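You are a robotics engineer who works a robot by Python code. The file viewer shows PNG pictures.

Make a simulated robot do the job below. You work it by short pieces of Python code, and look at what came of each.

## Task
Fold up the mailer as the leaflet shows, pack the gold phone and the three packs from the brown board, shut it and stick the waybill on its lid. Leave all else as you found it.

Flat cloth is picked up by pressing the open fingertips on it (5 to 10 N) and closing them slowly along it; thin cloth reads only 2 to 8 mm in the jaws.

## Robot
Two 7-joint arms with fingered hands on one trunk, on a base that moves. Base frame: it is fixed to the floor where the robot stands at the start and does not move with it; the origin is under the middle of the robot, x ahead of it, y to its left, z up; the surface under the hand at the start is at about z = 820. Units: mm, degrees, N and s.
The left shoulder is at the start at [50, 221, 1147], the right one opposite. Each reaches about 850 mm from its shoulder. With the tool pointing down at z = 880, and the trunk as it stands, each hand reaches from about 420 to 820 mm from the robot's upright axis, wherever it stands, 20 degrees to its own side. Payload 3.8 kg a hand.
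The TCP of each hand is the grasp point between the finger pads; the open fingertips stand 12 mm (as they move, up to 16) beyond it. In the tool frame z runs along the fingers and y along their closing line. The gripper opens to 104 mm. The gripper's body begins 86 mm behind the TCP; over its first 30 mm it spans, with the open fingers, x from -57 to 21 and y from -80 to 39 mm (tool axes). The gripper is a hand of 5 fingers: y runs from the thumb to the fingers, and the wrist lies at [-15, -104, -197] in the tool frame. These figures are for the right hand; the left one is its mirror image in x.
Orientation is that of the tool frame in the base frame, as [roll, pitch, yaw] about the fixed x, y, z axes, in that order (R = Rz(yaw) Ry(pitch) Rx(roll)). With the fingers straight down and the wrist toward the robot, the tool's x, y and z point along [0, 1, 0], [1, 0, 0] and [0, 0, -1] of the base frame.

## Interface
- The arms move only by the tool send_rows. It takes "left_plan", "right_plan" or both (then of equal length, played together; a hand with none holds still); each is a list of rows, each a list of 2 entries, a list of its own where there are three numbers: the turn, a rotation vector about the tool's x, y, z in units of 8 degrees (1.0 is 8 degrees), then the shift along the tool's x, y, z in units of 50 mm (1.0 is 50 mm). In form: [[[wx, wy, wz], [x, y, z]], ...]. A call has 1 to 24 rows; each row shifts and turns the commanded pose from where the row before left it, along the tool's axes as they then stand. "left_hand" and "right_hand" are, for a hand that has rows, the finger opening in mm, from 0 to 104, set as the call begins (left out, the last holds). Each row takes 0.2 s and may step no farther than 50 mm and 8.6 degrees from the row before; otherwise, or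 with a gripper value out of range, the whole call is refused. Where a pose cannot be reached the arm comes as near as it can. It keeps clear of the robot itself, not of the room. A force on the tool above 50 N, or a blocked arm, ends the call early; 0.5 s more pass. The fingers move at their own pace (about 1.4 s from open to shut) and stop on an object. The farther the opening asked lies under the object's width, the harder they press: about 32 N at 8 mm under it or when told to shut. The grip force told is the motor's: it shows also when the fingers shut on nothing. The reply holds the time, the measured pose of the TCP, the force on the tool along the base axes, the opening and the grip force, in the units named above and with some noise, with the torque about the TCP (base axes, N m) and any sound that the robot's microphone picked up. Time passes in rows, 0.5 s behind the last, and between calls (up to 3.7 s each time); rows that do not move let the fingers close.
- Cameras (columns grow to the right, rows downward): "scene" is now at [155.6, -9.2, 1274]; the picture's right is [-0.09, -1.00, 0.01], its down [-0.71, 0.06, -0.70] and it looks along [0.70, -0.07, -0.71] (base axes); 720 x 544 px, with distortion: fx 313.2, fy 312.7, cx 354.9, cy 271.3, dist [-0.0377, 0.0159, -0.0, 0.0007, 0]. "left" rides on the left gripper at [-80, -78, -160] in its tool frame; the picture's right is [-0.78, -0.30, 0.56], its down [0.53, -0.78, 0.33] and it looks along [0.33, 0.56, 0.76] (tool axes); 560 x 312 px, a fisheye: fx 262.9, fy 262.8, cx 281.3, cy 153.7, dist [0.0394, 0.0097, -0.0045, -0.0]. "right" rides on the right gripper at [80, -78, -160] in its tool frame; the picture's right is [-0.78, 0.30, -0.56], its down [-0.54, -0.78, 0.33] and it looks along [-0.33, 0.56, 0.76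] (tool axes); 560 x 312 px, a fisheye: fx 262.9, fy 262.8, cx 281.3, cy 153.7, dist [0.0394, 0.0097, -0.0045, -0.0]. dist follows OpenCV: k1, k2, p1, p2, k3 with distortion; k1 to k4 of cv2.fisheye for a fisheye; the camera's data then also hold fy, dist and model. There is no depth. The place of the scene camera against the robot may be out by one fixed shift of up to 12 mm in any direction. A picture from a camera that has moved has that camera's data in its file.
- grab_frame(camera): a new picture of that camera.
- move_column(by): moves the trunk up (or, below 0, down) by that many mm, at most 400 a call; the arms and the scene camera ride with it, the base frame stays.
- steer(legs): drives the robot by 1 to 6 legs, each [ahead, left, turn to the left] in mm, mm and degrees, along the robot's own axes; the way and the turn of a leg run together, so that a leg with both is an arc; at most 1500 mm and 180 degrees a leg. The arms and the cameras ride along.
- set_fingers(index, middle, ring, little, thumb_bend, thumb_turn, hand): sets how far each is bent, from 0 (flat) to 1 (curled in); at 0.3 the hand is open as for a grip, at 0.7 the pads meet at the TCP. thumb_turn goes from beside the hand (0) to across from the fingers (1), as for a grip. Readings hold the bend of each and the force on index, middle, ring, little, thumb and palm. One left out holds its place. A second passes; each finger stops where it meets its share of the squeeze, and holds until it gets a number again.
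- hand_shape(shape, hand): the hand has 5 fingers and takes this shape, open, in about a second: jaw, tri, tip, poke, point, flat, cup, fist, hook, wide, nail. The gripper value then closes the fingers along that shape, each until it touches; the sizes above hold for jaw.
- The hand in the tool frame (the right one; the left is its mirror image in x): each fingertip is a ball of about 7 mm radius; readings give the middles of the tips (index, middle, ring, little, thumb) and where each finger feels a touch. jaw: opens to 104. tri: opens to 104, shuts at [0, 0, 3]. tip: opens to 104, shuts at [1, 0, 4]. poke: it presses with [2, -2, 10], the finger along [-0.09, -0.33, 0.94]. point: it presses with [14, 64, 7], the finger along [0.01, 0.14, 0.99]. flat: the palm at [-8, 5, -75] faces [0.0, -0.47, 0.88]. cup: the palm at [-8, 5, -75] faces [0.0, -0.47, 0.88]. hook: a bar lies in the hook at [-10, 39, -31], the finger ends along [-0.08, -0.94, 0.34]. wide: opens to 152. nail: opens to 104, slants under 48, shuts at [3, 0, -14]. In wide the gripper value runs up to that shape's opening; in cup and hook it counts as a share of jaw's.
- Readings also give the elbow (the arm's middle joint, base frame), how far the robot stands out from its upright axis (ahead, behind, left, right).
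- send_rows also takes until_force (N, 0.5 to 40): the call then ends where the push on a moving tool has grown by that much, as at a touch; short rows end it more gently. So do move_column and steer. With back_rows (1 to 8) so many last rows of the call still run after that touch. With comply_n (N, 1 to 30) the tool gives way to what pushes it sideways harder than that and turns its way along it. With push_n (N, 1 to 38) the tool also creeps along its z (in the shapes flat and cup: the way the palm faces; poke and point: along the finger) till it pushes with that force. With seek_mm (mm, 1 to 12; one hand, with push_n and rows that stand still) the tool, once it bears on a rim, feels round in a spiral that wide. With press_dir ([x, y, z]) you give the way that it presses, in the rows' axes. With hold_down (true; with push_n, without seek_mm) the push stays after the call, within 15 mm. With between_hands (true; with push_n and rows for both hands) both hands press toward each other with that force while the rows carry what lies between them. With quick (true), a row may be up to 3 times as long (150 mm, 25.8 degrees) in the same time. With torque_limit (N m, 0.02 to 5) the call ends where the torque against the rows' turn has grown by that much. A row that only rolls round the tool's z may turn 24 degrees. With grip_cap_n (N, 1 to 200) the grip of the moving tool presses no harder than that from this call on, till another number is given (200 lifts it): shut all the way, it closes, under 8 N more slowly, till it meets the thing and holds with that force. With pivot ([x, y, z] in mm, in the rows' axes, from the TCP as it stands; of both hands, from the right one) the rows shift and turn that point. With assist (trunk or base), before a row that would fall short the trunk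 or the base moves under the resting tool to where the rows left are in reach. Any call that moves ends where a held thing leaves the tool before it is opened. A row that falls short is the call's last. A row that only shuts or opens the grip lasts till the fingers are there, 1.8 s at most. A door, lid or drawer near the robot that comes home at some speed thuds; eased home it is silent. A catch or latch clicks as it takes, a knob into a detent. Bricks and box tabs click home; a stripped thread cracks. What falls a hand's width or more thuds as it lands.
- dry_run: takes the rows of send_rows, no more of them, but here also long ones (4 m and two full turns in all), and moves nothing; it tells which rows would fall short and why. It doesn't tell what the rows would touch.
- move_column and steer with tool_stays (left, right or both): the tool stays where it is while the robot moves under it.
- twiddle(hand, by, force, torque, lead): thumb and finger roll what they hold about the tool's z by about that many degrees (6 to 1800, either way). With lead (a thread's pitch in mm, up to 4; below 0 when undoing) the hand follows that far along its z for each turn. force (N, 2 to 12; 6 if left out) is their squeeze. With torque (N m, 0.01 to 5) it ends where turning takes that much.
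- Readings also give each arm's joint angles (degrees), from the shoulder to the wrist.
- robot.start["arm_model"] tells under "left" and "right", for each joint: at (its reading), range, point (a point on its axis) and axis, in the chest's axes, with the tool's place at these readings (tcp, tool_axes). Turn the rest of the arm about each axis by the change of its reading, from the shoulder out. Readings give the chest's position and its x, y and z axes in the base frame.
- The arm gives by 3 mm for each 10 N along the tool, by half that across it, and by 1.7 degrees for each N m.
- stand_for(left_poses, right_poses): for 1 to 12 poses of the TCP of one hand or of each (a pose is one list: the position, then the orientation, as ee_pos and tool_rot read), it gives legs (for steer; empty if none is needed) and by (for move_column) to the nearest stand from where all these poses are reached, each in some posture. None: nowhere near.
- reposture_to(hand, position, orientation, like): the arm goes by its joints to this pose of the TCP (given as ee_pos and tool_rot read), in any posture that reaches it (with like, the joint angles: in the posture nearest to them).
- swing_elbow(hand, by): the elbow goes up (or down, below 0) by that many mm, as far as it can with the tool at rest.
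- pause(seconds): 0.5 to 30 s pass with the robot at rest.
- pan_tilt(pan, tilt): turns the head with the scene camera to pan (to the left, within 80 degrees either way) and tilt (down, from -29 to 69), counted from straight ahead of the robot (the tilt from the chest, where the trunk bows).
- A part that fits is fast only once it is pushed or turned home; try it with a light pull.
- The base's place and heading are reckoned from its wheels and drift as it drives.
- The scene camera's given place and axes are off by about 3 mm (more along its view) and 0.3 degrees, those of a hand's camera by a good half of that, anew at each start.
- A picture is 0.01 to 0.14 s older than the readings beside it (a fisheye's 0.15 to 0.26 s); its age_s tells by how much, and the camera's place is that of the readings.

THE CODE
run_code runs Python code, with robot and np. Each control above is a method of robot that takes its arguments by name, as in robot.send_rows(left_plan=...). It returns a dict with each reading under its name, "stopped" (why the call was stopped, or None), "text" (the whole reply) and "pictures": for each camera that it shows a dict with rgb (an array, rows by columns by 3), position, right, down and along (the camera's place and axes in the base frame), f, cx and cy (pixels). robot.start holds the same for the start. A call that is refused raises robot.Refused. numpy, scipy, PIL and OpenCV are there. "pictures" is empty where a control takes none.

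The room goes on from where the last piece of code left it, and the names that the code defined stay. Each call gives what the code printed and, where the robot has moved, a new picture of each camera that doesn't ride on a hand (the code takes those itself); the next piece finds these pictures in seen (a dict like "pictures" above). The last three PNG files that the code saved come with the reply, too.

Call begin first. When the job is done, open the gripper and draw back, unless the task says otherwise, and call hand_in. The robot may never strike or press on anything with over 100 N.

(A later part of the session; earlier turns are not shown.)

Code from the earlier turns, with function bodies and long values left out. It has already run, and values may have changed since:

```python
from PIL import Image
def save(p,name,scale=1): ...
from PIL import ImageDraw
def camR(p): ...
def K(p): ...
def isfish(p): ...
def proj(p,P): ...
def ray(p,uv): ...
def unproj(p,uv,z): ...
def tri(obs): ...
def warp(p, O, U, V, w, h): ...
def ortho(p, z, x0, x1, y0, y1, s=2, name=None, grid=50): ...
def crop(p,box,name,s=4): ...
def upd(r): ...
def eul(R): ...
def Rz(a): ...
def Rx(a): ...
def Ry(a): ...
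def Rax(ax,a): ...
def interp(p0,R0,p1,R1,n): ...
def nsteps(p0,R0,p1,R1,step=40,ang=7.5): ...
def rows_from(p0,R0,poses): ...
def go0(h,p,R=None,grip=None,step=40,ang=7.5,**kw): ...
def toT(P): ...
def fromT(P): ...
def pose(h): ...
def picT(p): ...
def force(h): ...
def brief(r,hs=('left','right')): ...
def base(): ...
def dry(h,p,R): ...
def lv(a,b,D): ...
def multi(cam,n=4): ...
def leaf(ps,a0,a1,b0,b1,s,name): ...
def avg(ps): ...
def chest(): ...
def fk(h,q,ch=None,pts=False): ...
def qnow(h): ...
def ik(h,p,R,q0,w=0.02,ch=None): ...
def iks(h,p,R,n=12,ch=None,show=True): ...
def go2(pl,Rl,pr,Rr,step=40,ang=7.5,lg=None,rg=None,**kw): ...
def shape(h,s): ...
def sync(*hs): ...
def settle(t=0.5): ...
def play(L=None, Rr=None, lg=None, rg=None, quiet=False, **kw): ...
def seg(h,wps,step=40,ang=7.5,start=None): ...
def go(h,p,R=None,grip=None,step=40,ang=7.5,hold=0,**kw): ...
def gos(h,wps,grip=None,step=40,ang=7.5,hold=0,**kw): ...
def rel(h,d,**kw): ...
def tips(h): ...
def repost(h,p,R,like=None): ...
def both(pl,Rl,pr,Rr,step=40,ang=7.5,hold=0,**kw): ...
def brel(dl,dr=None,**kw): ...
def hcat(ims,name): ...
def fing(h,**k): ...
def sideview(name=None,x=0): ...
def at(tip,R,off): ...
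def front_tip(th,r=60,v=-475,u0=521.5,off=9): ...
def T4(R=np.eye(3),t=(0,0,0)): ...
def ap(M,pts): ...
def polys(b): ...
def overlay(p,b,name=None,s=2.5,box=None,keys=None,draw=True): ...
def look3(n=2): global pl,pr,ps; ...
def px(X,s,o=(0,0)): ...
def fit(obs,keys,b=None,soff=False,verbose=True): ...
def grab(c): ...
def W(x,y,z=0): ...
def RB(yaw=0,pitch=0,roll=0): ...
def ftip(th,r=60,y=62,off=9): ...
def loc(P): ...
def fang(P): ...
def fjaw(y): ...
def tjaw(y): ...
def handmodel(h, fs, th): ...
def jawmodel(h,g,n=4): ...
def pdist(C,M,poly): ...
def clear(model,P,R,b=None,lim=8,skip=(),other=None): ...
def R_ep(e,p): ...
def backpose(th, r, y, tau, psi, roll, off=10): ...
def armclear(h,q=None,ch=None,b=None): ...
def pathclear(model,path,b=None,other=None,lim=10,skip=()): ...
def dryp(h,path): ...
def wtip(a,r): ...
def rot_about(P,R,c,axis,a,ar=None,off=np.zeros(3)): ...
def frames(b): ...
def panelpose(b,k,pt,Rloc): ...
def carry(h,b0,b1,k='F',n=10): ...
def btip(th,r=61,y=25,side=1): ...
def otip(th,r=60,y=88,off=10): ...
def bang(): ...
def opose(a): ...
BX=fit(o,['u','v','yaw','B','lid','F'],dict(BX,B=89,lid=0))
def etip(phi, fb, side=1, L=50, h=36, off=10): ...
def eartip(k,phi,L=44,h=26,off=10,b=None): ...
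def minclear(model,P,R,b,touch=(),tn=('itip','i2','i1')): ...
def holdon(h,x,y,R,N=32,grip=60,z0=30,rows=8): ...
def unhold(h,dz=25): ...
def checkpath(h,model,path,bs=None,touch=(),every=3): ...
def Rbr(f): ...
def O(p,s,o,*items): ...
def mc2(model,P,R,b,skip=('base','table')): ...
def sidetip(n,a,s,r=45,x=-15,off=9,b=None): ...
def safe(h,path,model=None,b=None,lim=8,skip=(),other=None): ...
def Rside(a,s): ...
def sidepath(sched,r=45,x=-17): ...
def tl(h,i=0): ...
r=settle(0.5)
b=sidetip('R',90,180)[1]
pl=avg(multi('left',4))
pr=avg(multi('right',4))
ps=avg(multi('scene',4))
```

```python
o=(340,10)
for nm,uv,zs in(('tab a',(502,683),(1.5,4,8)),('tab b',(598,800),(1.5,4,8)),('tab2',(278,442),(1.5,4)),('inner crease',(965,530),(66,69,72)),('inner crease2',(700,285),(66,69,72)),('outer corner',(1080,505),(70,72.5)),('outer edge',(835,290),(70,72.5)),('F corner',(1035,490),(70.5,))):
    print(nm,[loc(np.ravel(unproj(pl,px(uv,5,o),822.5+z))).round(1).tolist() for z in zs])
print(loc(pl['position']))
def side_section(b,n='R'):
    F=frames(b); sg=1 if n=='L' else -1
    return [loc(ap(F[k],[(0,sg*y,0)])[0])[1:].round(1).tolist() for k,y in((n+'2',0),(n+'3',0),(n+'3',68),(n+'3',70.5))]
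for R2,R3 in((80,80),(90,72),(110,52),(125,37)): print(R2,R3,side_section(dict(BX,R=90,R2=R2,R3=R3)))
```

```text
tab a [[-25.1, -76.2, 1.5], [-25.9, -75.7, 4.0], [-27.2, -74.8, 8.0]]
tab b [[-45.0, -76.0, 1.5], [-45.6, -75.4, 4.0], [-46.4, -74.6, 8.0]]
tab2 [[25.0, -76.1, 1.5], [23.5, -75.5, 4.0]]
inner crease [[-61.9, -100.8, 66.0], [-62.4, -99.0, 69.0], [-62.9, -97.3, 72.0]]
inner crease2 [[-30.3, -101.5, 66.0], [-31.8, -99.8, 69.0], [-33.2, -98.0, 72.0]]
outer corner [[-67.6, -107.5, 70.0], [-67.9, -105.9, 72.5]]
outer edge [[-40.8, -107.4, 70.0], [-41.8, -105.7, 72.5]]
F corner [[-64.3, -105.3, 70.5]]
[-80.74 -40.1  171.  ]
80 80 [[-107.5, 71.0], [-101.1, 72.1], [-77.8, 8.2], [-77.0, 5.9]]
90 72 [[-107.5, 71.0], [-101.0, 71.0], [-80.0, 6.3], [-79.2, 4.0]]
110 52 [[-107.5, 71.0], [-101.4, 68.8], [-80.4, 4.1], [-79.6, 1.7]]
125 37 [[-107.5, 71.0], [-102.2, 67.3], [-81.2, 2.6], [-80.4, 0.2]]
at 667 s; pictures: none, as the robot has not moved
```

```python
r=go('right',W(-2,-106.5,44),RB(90,0),grip=0,step=2,hold=6,grip_cap_n=200); print([loc(t).round(1) for t in tips('right')[[0,4]]])
r=go('right',W(-2,-105.5,45),RB(90,12),grip=0,step=2,ang=2,hold=4); print([loc(t).round(1) for t in tips('right')[[0,4]]],force('left'))
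settle(0.5)
pl=avg(multi('left',2)); crop(pl,(300,10,560,230),'l.png',s=4)
```

```text
t 669.0 stopped: None
  right [ 526.4 -632.5  866.3] [180.   -0.2 143.4] F [-5.6 -1.5  3.7] M [ 0.15 -0.01  0.03] gap 18.8 gf 32.6 ff [26.0, 0.0, 0.0, 0.1, 30.1, 0.0]
[array([ -4.2, -87.5,  41.4]), array([  -1.3, -115.4,   41.9])]
t 671.5 stopped: None
  right [ 525.7 -634.3  866.3] [168.9   0.2 143.3] F [-4.4 -5.2  1.1] M [-0.27  0.04  0.13] gap 16.9 gf 32.0 ff [19.9, 7.4, 0.0, 0.1, 31.7, 0.0]
[array([ -3.6, -91.7,  44.7]), array([  -2.5, -115.5,   40.9])] [ 2.53  0.02 31.  ]
at 672 s; pictures: scene, l.png
```

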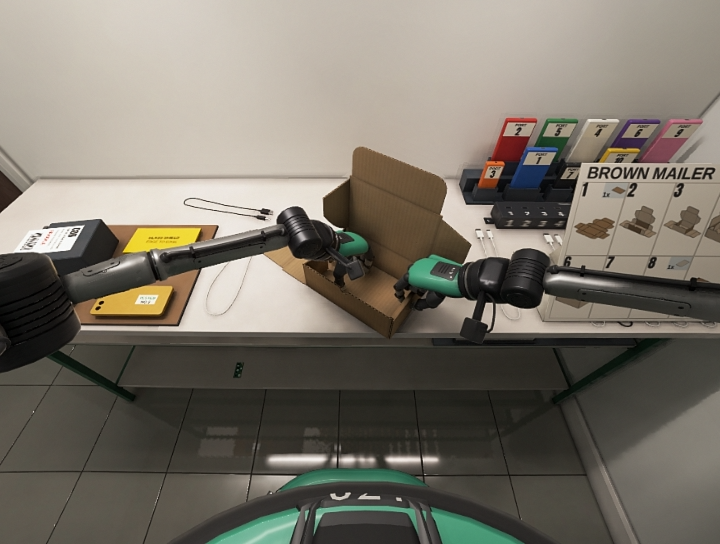

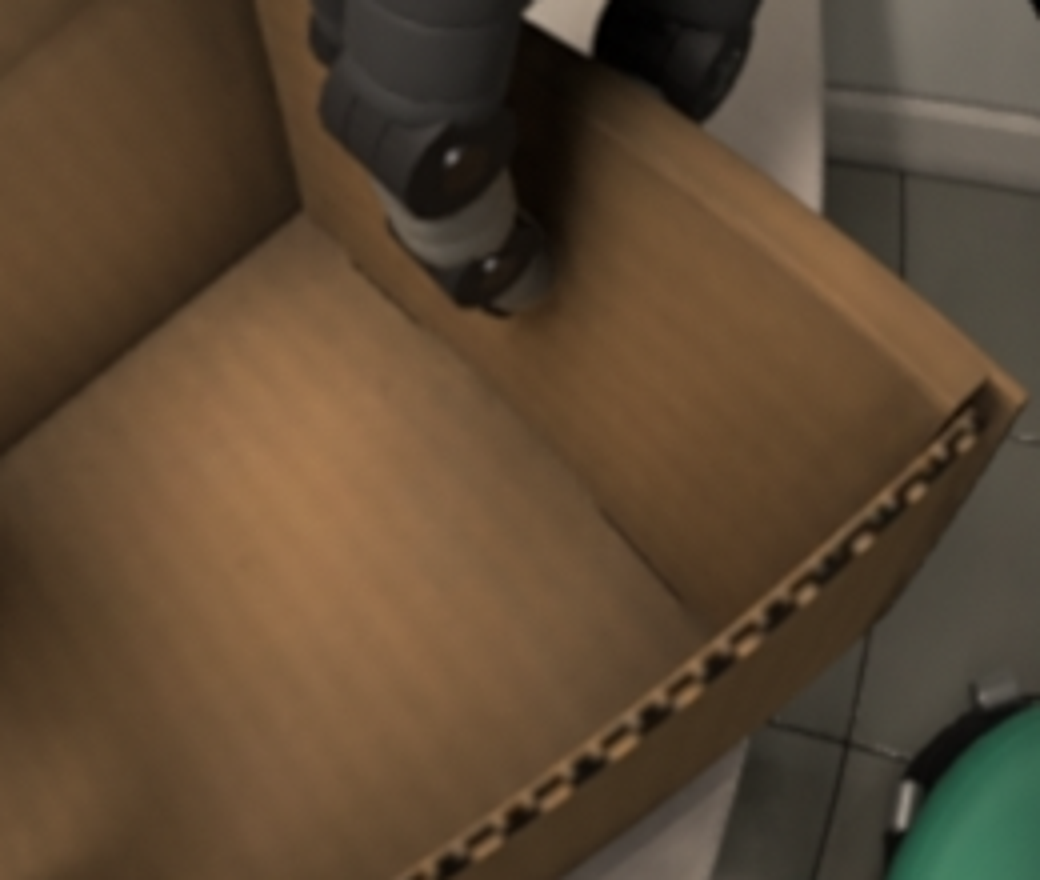

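```python
def fl(p,uv,s,o,z=1.5): return loc(np.ravel(unproj(p,px(uv,s,o),822.5+z))).round(1)
print(fl(pl,(640,555),4,(300,10)))
r=go('right',W(-2,-106.5,49),RB(90,14),grip=0,step=1,ang=2,hold=4); print([loc(t).round(1) for t in tips('right')[[0,4]]],force('left'))
settle(0.5)
pl=avg(multi('left',2)); crop(pl,(300,10,560,230),'l.png',s=4)
ps=grab('scene'); overlay(ps,dict(BX,R=90,R2=90,R3=90),'a.png',box='auto')
```

```text
[-34.9 -85.    1.5]
t 674.6 stopped: None
  right [ 528.5 -636.2  866.5] [166.9   0.2 143.3] F [-1.9 -3.3 -5.1] M [-0.21  0.    0.22] gap 14.6 gf 32.1 ff [19.4, 6.3, 0.0, 0.0, 26.5, 0.1]
[array([  1.7, -94.9,  45.9]), array([  -1.2, -114.6,   41.2])] [ 3.02 -1.39 29.6 ]
a.png box (235, 120, 495, 364) s 4.098
at 675 s; pictures: scene, l.png, a.png
```

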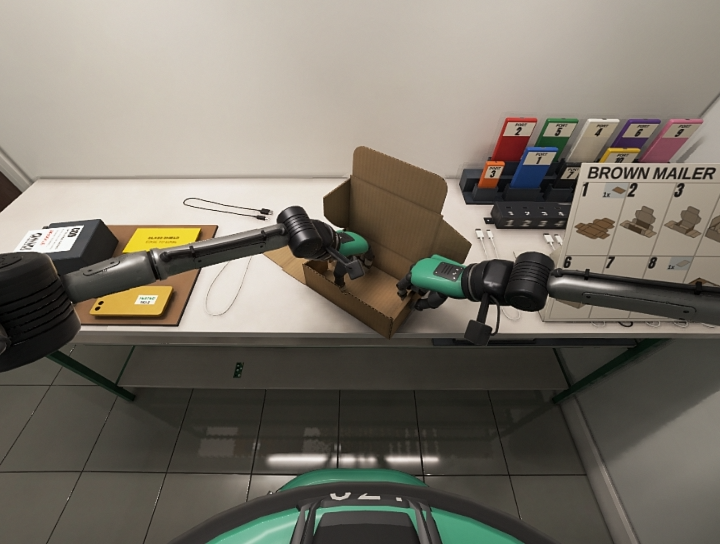

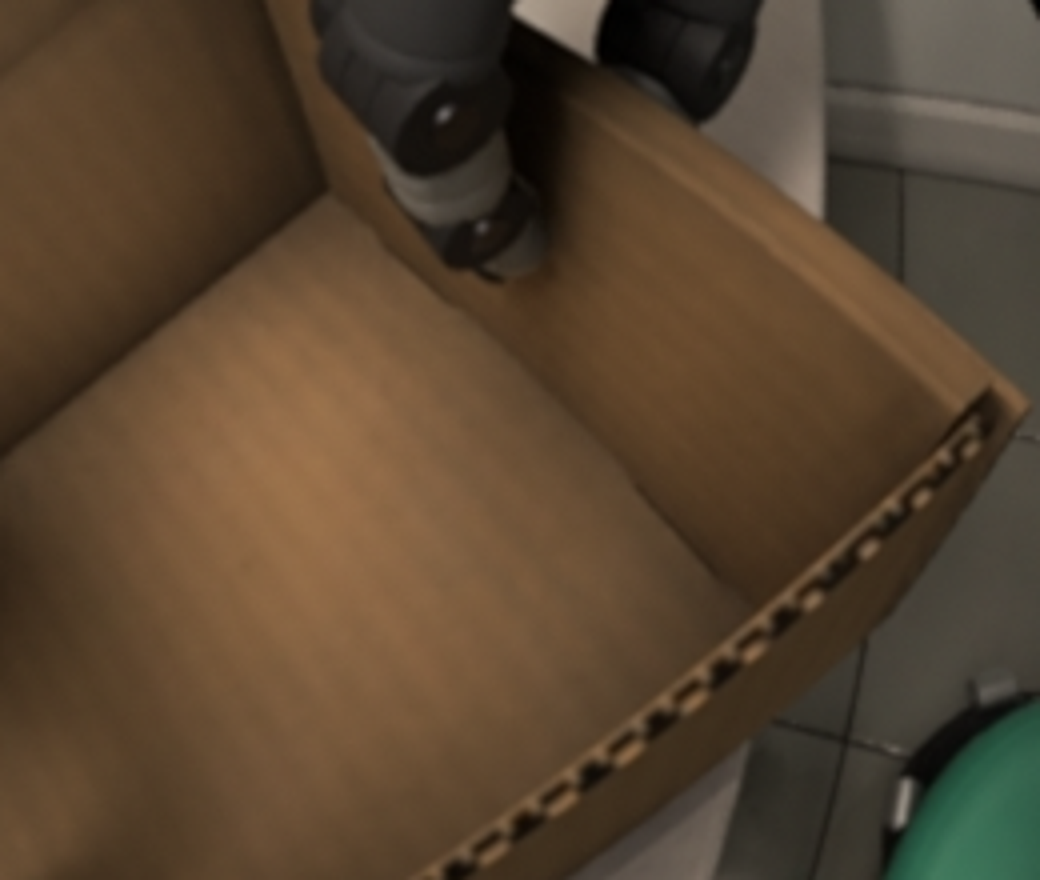

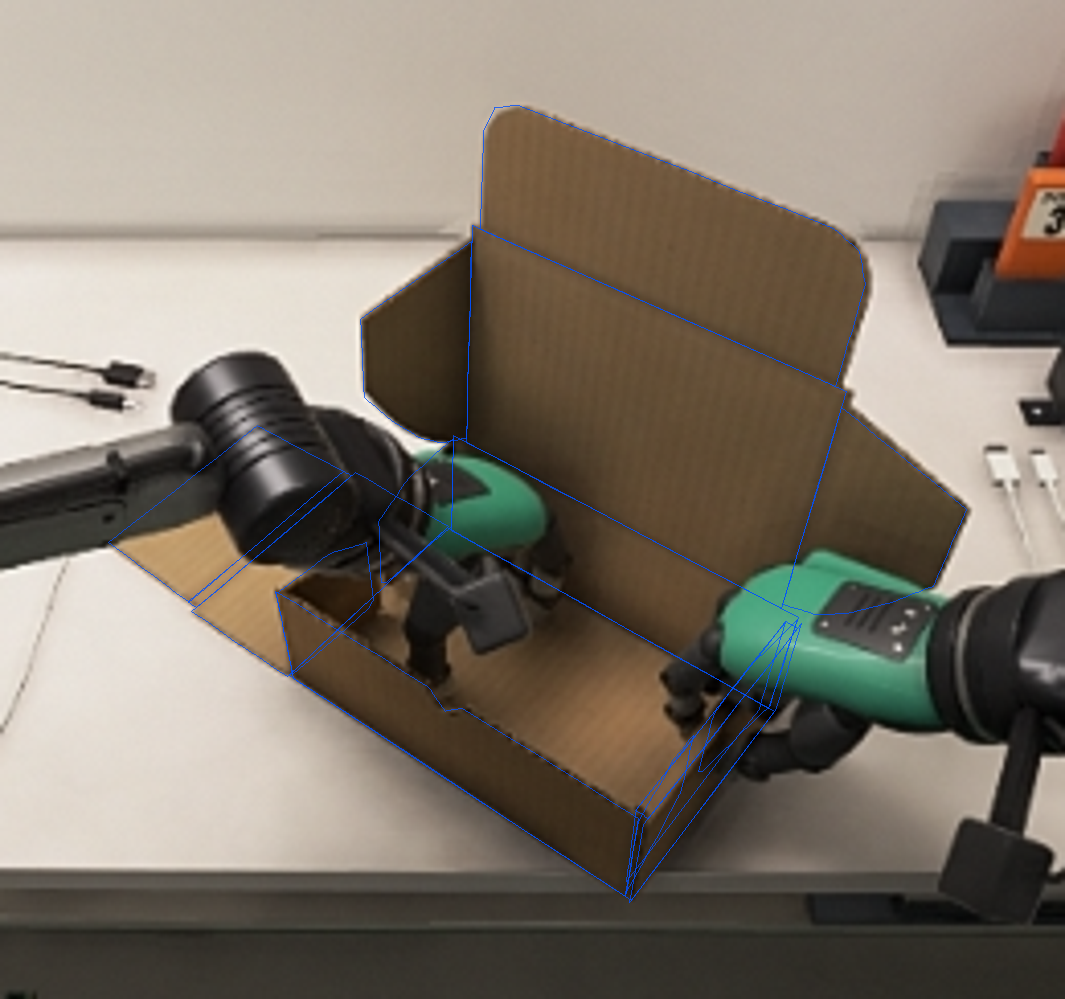

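```python
print(fl(pl,(680,535),4,(300,10)))
r=go('right',W(-2,-107.5,51.5),RB(90,17),grip=0,step=1,ang=1,hold=4); print([loc(t).round(1) for t in tips('right')[[0,4]]],force('left'))
r=settle(0.5); brief(r,('right',))
pl=avg(multi('left',2)); crop(pl,(300,10,560,230),'l.png',s=4)
```

```text
[-36.5 -92.3   1.5]
t 676.9 stopped: None
  right [ 524.9 -636.3  869.1] [163.9  -0.3 143.1] F [ -3.5  -5.2 -10.2] M [-0.15  0.1   0.15] gap 9.3 gf 31.9 ff [23.9, 0.0, 0.0, 0.0, 30.2, 0.0]
[array([ -1.1, -97. ,  47.8]), array([  -5.3, -114. ,   44.1])] [ 2.24  0.56 30.8 ]
t 677.4 stopped: None
  right [ 524.8 -636.1  869.1] [163.9  -0.3 143.1] F [-3.9 -4.9 -9.4] M [-0.17  0.09  0.11] gap 9.3 gf 31.9 ff [23.7, 0.1, 0.1, 0.1, 30.3, 0.0]
at 677 s; pictures: scene, l.png
```

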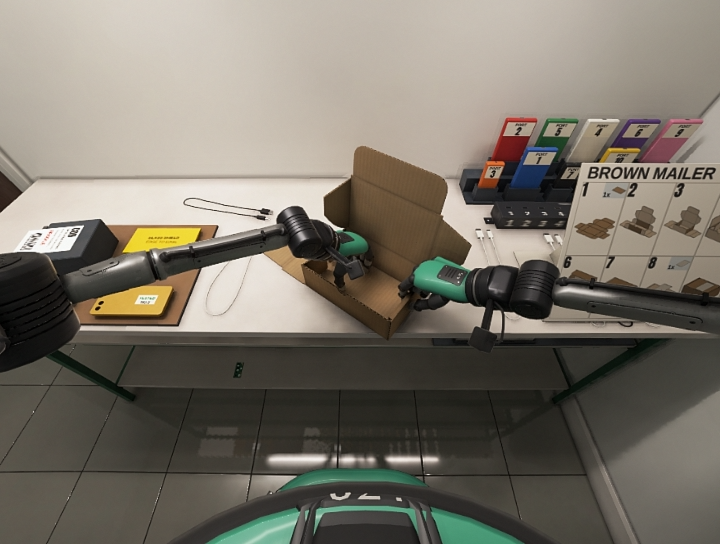

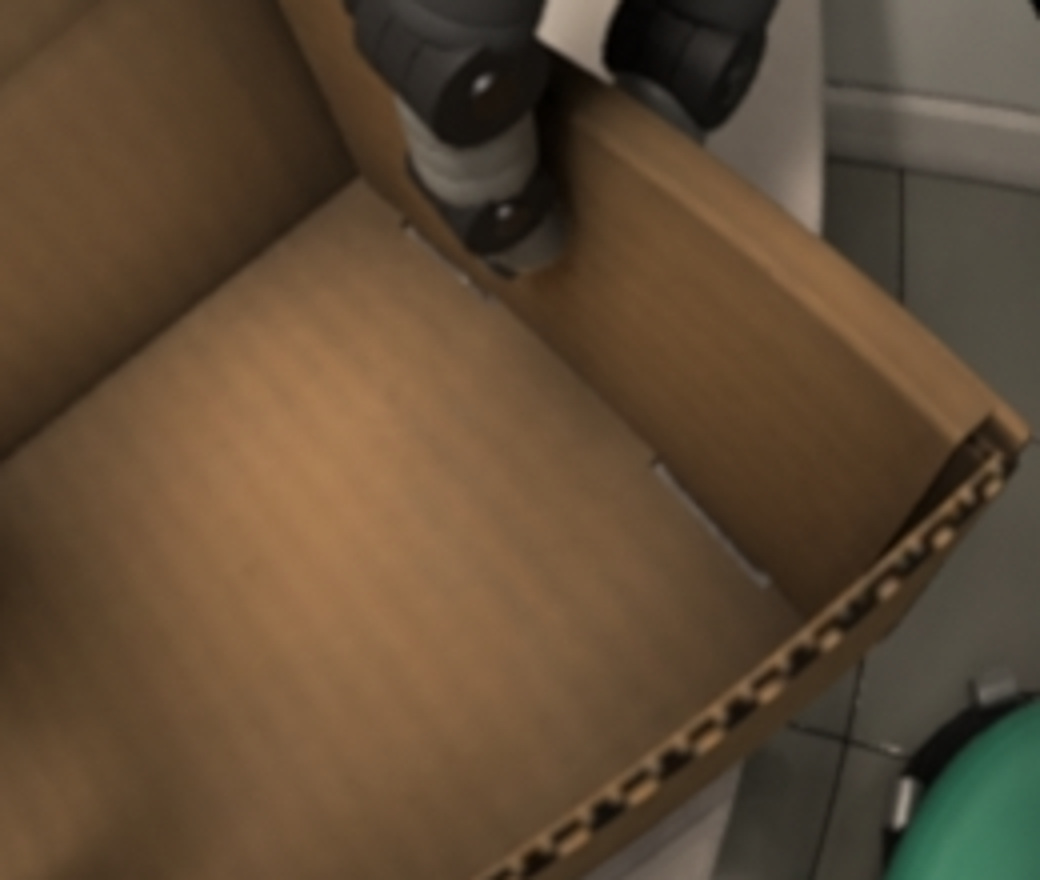

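```python
r=go('right',W(-2,-106.5,47),RB(90,4),grip=0,step=1,ang=1.5,hold=4); print([loc(t).round(1) for t in tips('right')[[0,4]]],force('left'))
print(r['text'][:1500]); print([k for k in r.keys()])
r=settle(0.5); brief(r,('right',))
pl=avg(multi('left',2)); crop(pl,(300,10,560,230),'l.png',s=4)
```

```text
t 680.2 stopped: None
  right [ 525.7 -635.   868. ] [176.2  -0.3 143.1] F [-6.3 -6.7  2. ] M [ 0.01 -0.03  0.08] gap 10.3 gf 32.3 ff [23.8, 0.0, 0.1, 0.0, 32.6, 0.0]
[array([ -2.4, -96.2,  44.5]), array([  -5.4, -113. ,   43.3])] [ 3.4   1.49 30.2 ]
time_s: 680.2
left_ee_pos: [413.1, -694.5, 835.1]
left_tool_rot: [179.7, -0.2, 28.8]
left_ft_force: [3.7, 0.3, 30.2]
left_mean force: [2.73, 1.14, 29.89]
left_still pressing with: 30
left_moment: [0.55, 0.33, -0.1]
left_finger_gap: 50.1
left_gripper_force: 0.1
left_shape: jaw
left_bend: [0.51, 0.5, 0.51, 0.51, 0.51, 1.0]
left_finger forces: [2.8, 3.7, 0.0, 0.0, 23.5, 0.1]
left_fingertips: [[-5.6, 31.9, 3.9], [10.8, 32.1, 3.6], [27.3, 33.1, 0.4], [41.3, 34.7, -12.0], [0.0, -33.3, 2.6]]
left_touch: [[-9.6, 34.2, 11.8], [8.1, 31.0, 11.6], -, -, [-4.3, -36.8, 12.1]]
left_joint angles: [64.5, 30.6, -86.6, 85.8, 52.4, -41.7, 22.1]
left_elbow: [275.8, -294.4, 1112.2]
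right_ee_pos: [290.3, -771.6, 868.0]
right_tool_rot: [176.2, -0.3, 124.1]
right_ft_force: [-8.1, -4.3, 2.0]
right_mean force: [-7.37, -4.25, 1.56]
right_moment: [0.0, -0.03, 0.08]
right_finger_gap: 10.3
right_gripper_force: 32.3
right_shape: tip
right_bend: [0.65, 1.0, 1.0, 1.0, 0.7, 1.0]
right_finger forces: [23.8, 0.0, 0.1, 0.0, 32.6, 0.0]
right_fingertips: [[1.2, 15.1, 2.0], [-8.4, -2.3, -60.2], [-24.8, -4.9, -65.1], [-37.0, -5.9, -70.5], [4.2, -1.8, 2.1]]
right_touch: [[0.5, 10.4, 2.5], -, -, -, [4.0, 1.9, 2.9]]
right_joint angles: [75.7, 57.9, -101.8, 112.5, 62.5, -29.3, 11.8]
right_elbow: [-42.4, -1025.0, 1181.9]
right joints allow a turn about the tool's z of: [160.0, 0.0]
trunk travel left (down, up): [-314.0, 142.0]
robot x, y, heading: [-83.4, -538.3, -18.8]
stands out: [590.0, 386.0, 411.0, 524.0]
chest posit
['stopped', 'text', 'time_s', 'left_ee_pos', 'left_tool_rot', 'left_ft_force', 'left_mean force', 'left_still pressing with', 'left_moment', 'left_finger_gap', 'left_gripper_force', 'left_shape', 'left_bend', 'left_finger forces', 'left_fingertips', 'left_touch', 'left_joint angles', 'left_elbow', 'right_ee_pos', 'right_tool_rot', 'right_ft_force', 'right_mean force', 'right_moment', 'right_finger_gap', 'right_gripper_force', 'right_shape', 'right_bend', 'right_finger forces', 'right_fingertips', 'right_touch', 'right_joint angles', 'right_elbow', "right joints allow a turn about the tool's z of", 'trunk travel left (down, up)', 'robot x, y, heading', 'stands out', 'chest position', 'chest axes', 'head pan, tilt', 'stops so far', 'pictures']
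t 680.7 stopped: None
  right [ 525.6 -634.9  868. ] [176.2  -0.3 143.1] F [-6.2 -6.2  1.1] M [ 0.01 -0.02  0.1 ] gap 10.2 gf 31.6 ff [23.7, 0.0, 0.1, 0.0, 32.2, 0.0]
at 681 s; pictures: scene, l.png
```

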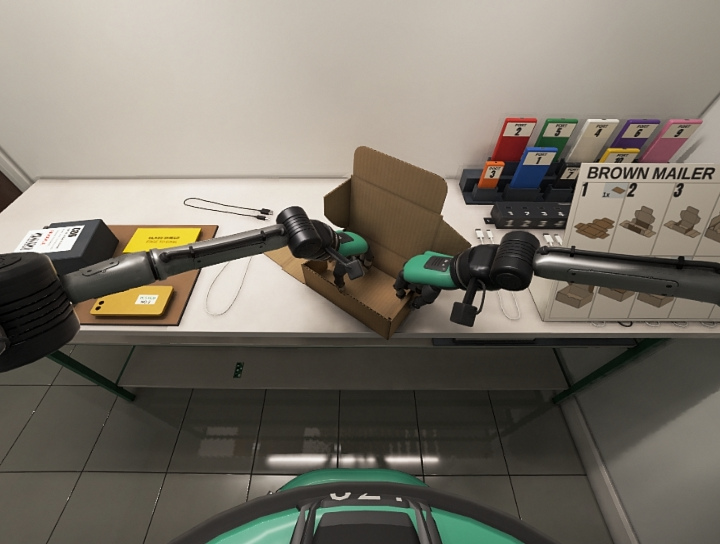

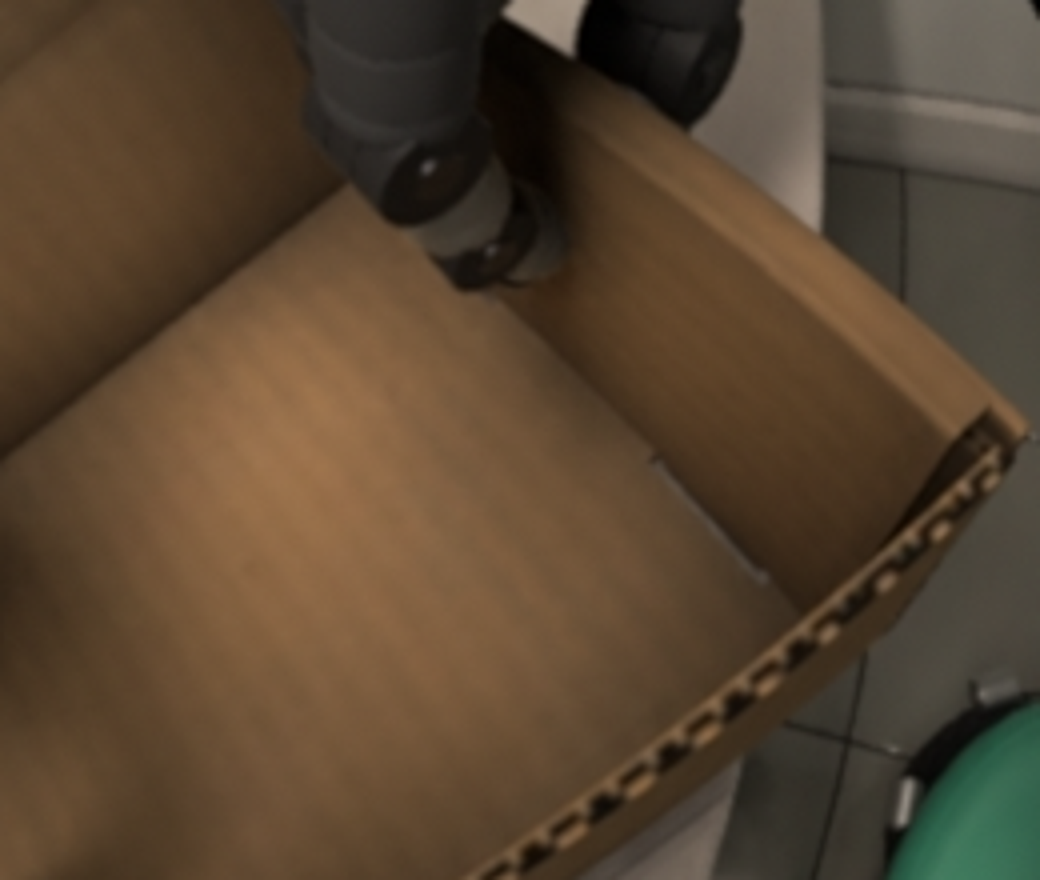

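```python
r=go('right',W(-3,-107,43.5),RB(90,-10),grip=0,step=1,ang=1.5,hold=4); print([loc(t).round(1) for t in tips('right')[[0,4]]],force('left'))
print(r['text'][1500:])
r=settle(0.5); brief(r,('right',))
pl=avg(multi('left',3)); crop(pl,(380,60,560,200),'l.png',s=7)
```

```text
t 683.9 stopped: None
  right [ 527.2 -633.8  869.2] [-170.5    0.   143.2] F [-5.9 -6.2  8.4] M [ 0.14 -0.07  0.06] gap 10.1 gf 32.1 ff [25.6, 0.0, 0.0, 0.1, 34.4, 0.1]
  > heard: click, click
[array([ -1.5, -96.6,  42.4]), array([  -2.5, -112.8,   44.6])] [ 2.45  1.8  29.  ]
osition: [-99.9, -531.5, 1242.9]
chest axes: [[0.9452, -0.3225, -0.0503], [0.3229, 0.9464, 0.0006], [0.0474, -0.0168, 0.9987]]
head pan, tilt: [0.1, 47.9]
heard: click, click
stops so far: 1
t 684.4 stopped: None
  right [ 527.1 -633.7  869.2] [-170.5    0.   143.2] F [-6.4 -6.4  8.5] M [ 0.15 -0.07 -0.02] gap 10.1 gf 31.8 ff [25.7, 0.0, 0.0, 0.1, 34.4, 0.0]
at 684 s; pictures: scene, l.png
```

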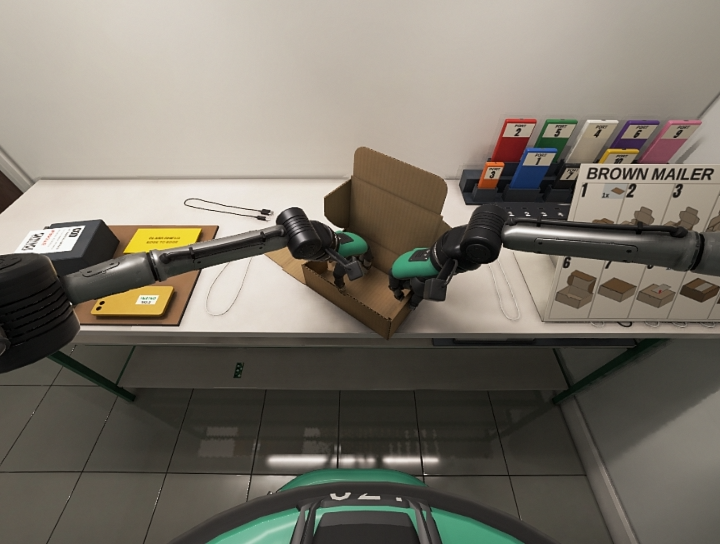

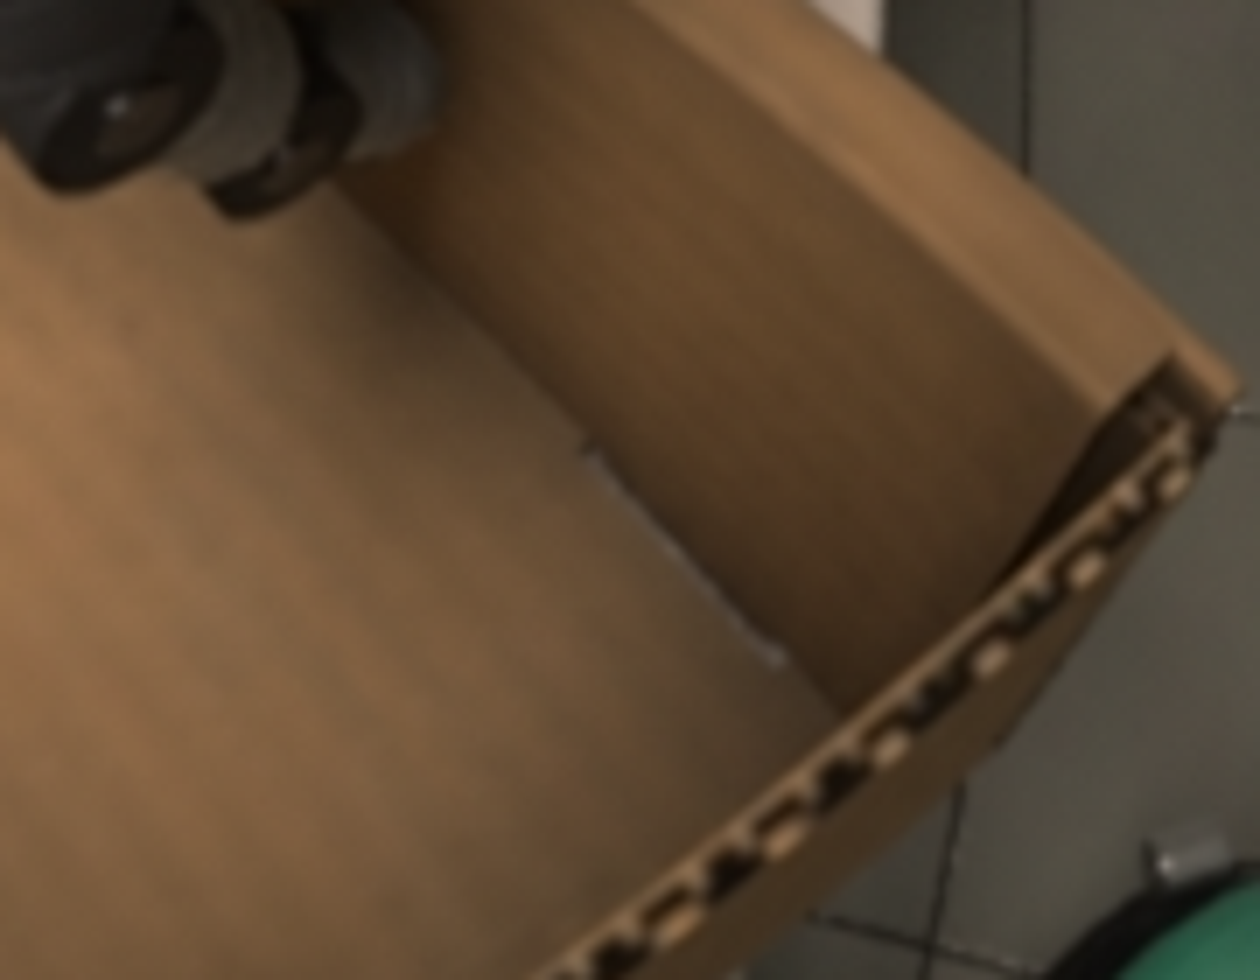

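```python
r=go('right',W(-3,-106,45),RB(90,-8),grip=40,step=2,hold=4)
r=go('right',W(-3,-120,115),RB(90,-5),step=20); settle(0.6)
BX.update(R=90,R2=90,R3=90,FR=90,BR=90)
pl=avg(multi('left',2)); overlay(pl,BX,'l.png',s=2)
pr=avg(multi('right',2)); overlay(pr,BX,'r.png',s=2)
ps=grab('scene'); overlay(ps,BX,'a.png',box='auto')
```

```text
t 685.9 stopped: None
  right [ 529.8 -631.5  868. ] [-172.2   -0.1  143.2] F [-0.3 -0.2  4.9] M [-0.01 -0.06 -0.02] gap 44.1 gf 0.0 ff [0.0, 4.1, 0.0, 0.1, 0.1, 0.0]
  > heard: click, click
t 687.4 stopped: None
  right [ 520.5 -641.4  937.6] [-174.7    0.   143.1] F [ 0.4 -0.4  0.6] M [0.03 0.02 0.  ] gap 40.5 gf 0.0 ff [0.1, 0.0, 0.1, 0.1, 0.1, 0.0]
l.png box (0, 0, 560, 312) s 2
r.png box (0, 0, 560, 312) s 2
a.png box (236, 120, 495, 364) s 4.098
at 688 s; pictures: scene, l.png, r.png, a.png
```

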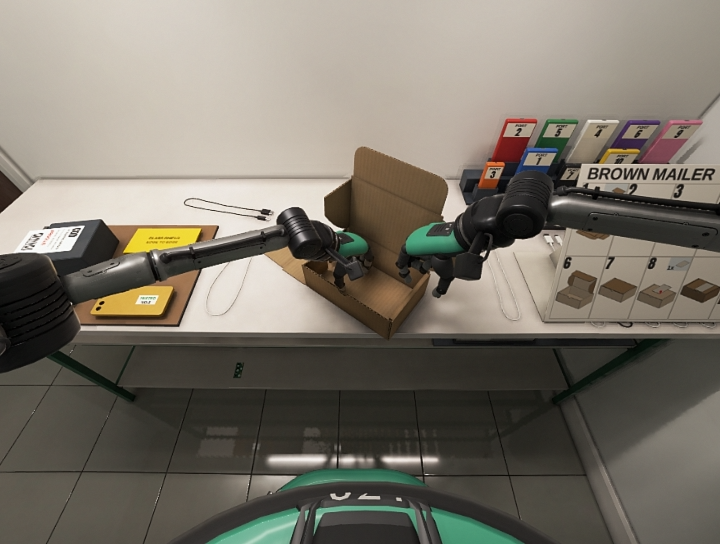

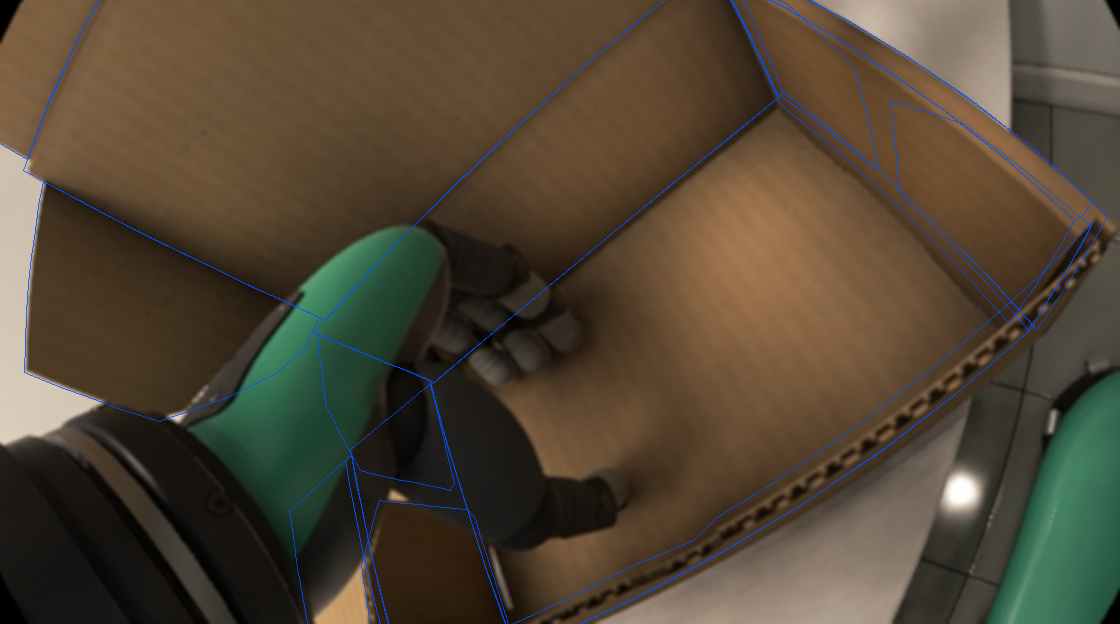

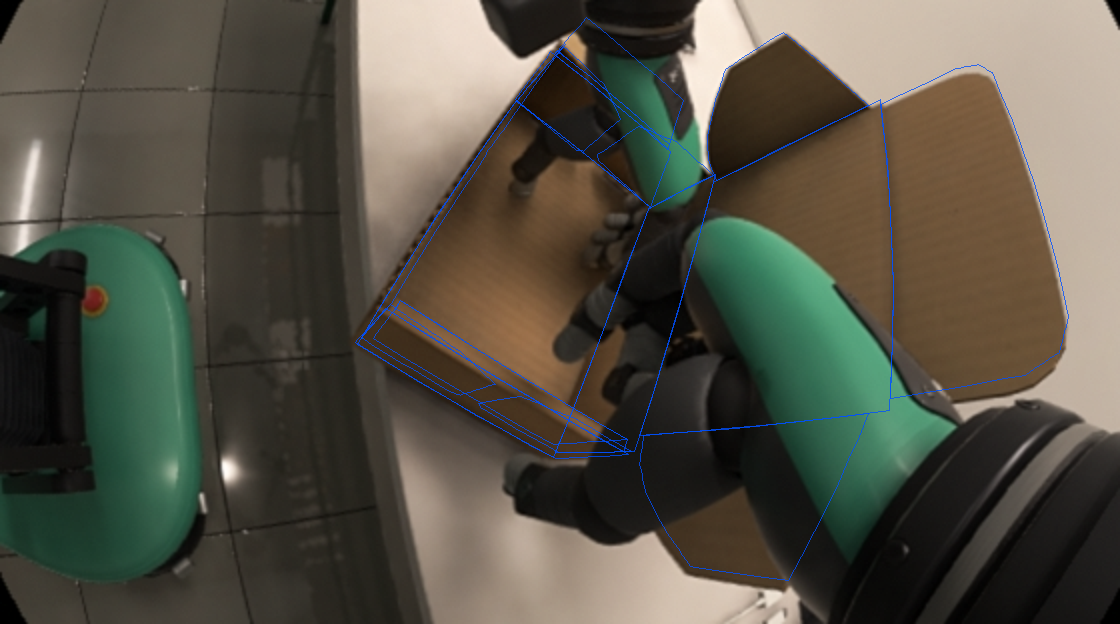

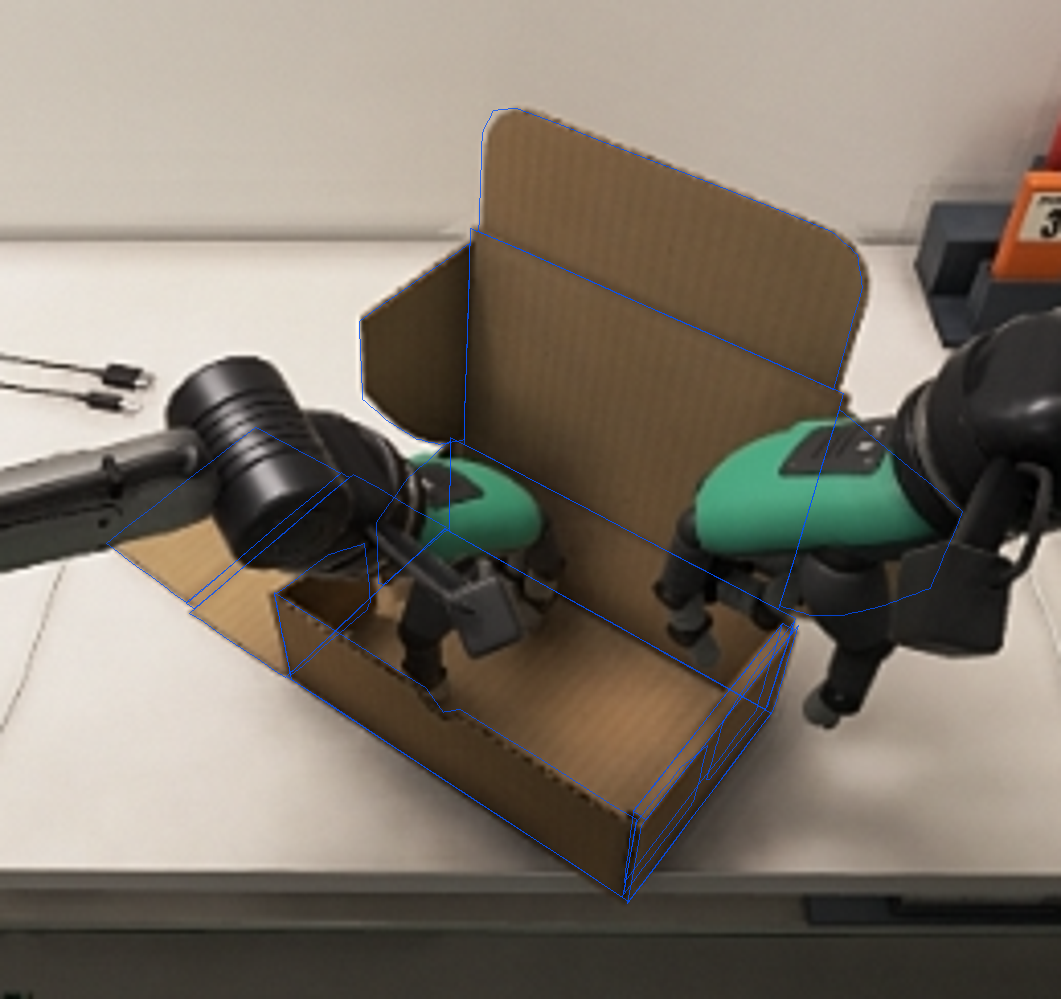

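```python
pl=avg(multi('left',6)); 
im=Image.fromarray(pl['rgb']).crop((370,30,560,190)).resize((190*7,160*7),Image.BICUBIC)
a=np.asarray(im).astype(float); a=np.clip((a-30)*2.0,0,255).astype(np.uint8); im=Image.fromarray(a); d=ImageDraw.Draw(im)
for y,c in((-99.8,'cyan'),(-95,'yellow'),(-90,'red')):
    for x in(-45,-25,25,45):
        uv=(proj(pl,W(x,y,1.5))[0]+0.5-np.array([370,30]))*7; d.ellipse([uv[0]-2,uv[1]-2,uv[0]+2,uv[1]+2],fill=c)
im.save('l.png')
```

```text
at 688 s; pictures: l.png
```

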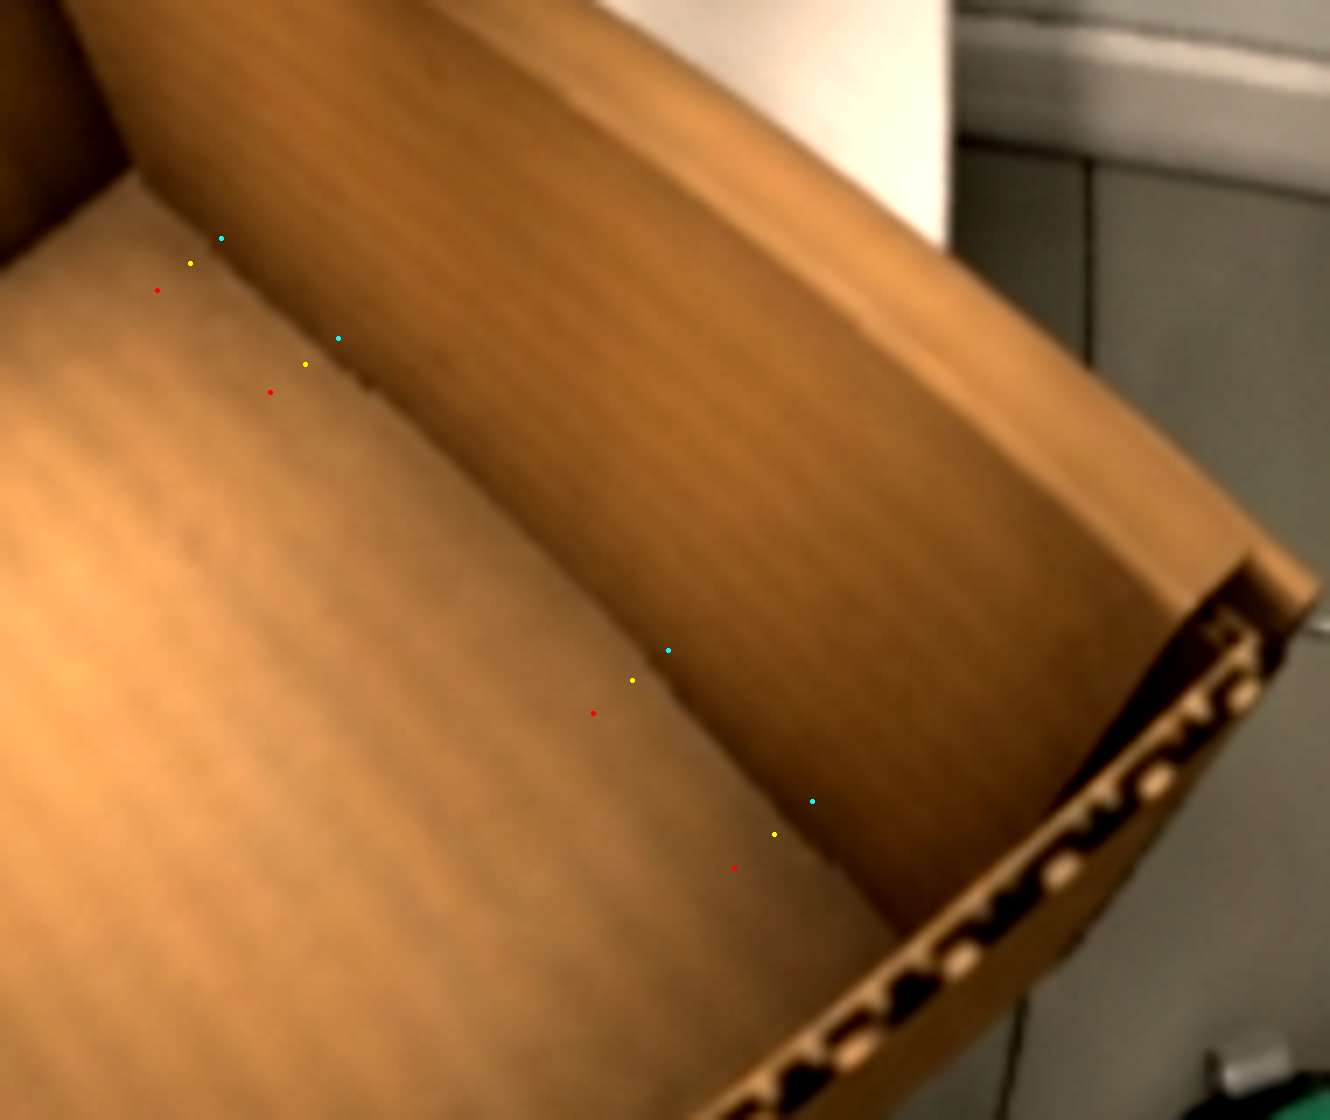

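```python
r=shape('right','poke')
Rk=RB(75,12); off=tl('right'); print(off)
r=go('right',*at(W(-2,-103.5,86),Rk,off),step=15,quiet=True); settle(0.5); print(loc(tips('right')[0]).round(1))
r=go('right',*at(W(-2,-103.5,72),Rk,off),step=2,until_force=10); print(loc(tips('right')[0]).round(1))
pl=avg(multi('left',3)); crop(pl,(370,0,560,190),'l.png',s=5)
sync('right'); r=rel('right',[0,0,35],step=10); settle(0.5)
pl=avg(multi('left',3)); crop(pl,(370,0,560,190),'l2.png',s=5)
```

```text
right poke [0.66, 0.9, 0.93, 0.92, 1.0, 0.93] [[1.6, 6.7, 5.0], [-8.7, -4.0, -42.3], [-25.4, -6.9, -51.9], [-39.7, -8.1, -56.0], [10.3, 0.3, -37.7]] None
[1.6 6.7 5. ]
[  -2.1 -110.9   86. ]
t 693.5 stopped: stopped in row 7 (right hand): the force on the tool changed by as much as was asked; the commanded pose now lies on the row's line, as far along as the tool got
  right [ 525.  -634.6  905.3] [167.9  -0.3 128.1] F [-1.1 -0.9  3. ] M [ 0.07 -0.01  0.03] gap 0.0 gf 0.1 ff [3.3, 0.1, 0.0, 0.0, 0.0, 0.1]
  > stopped in row 7 (right hand): the force on the tool changed by as much as was asked; the commanded pose now lies on the row's line, as far along as the tool got
[  -3.9 -109.    80.7]
t 694.9 stopped: None
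  right [ 524.7 -636.4  939.7] [168.   -0.2 127.9] F [0.1 0.6 0.1] M [-0.02 -0.04 -0.01] gap 0.0 gf 0.0 ff [0.0, 0.0, 0.1, 0.0, 0.0, 0.0]
at 695 s; pictures: scene, l.png, l2.png
```

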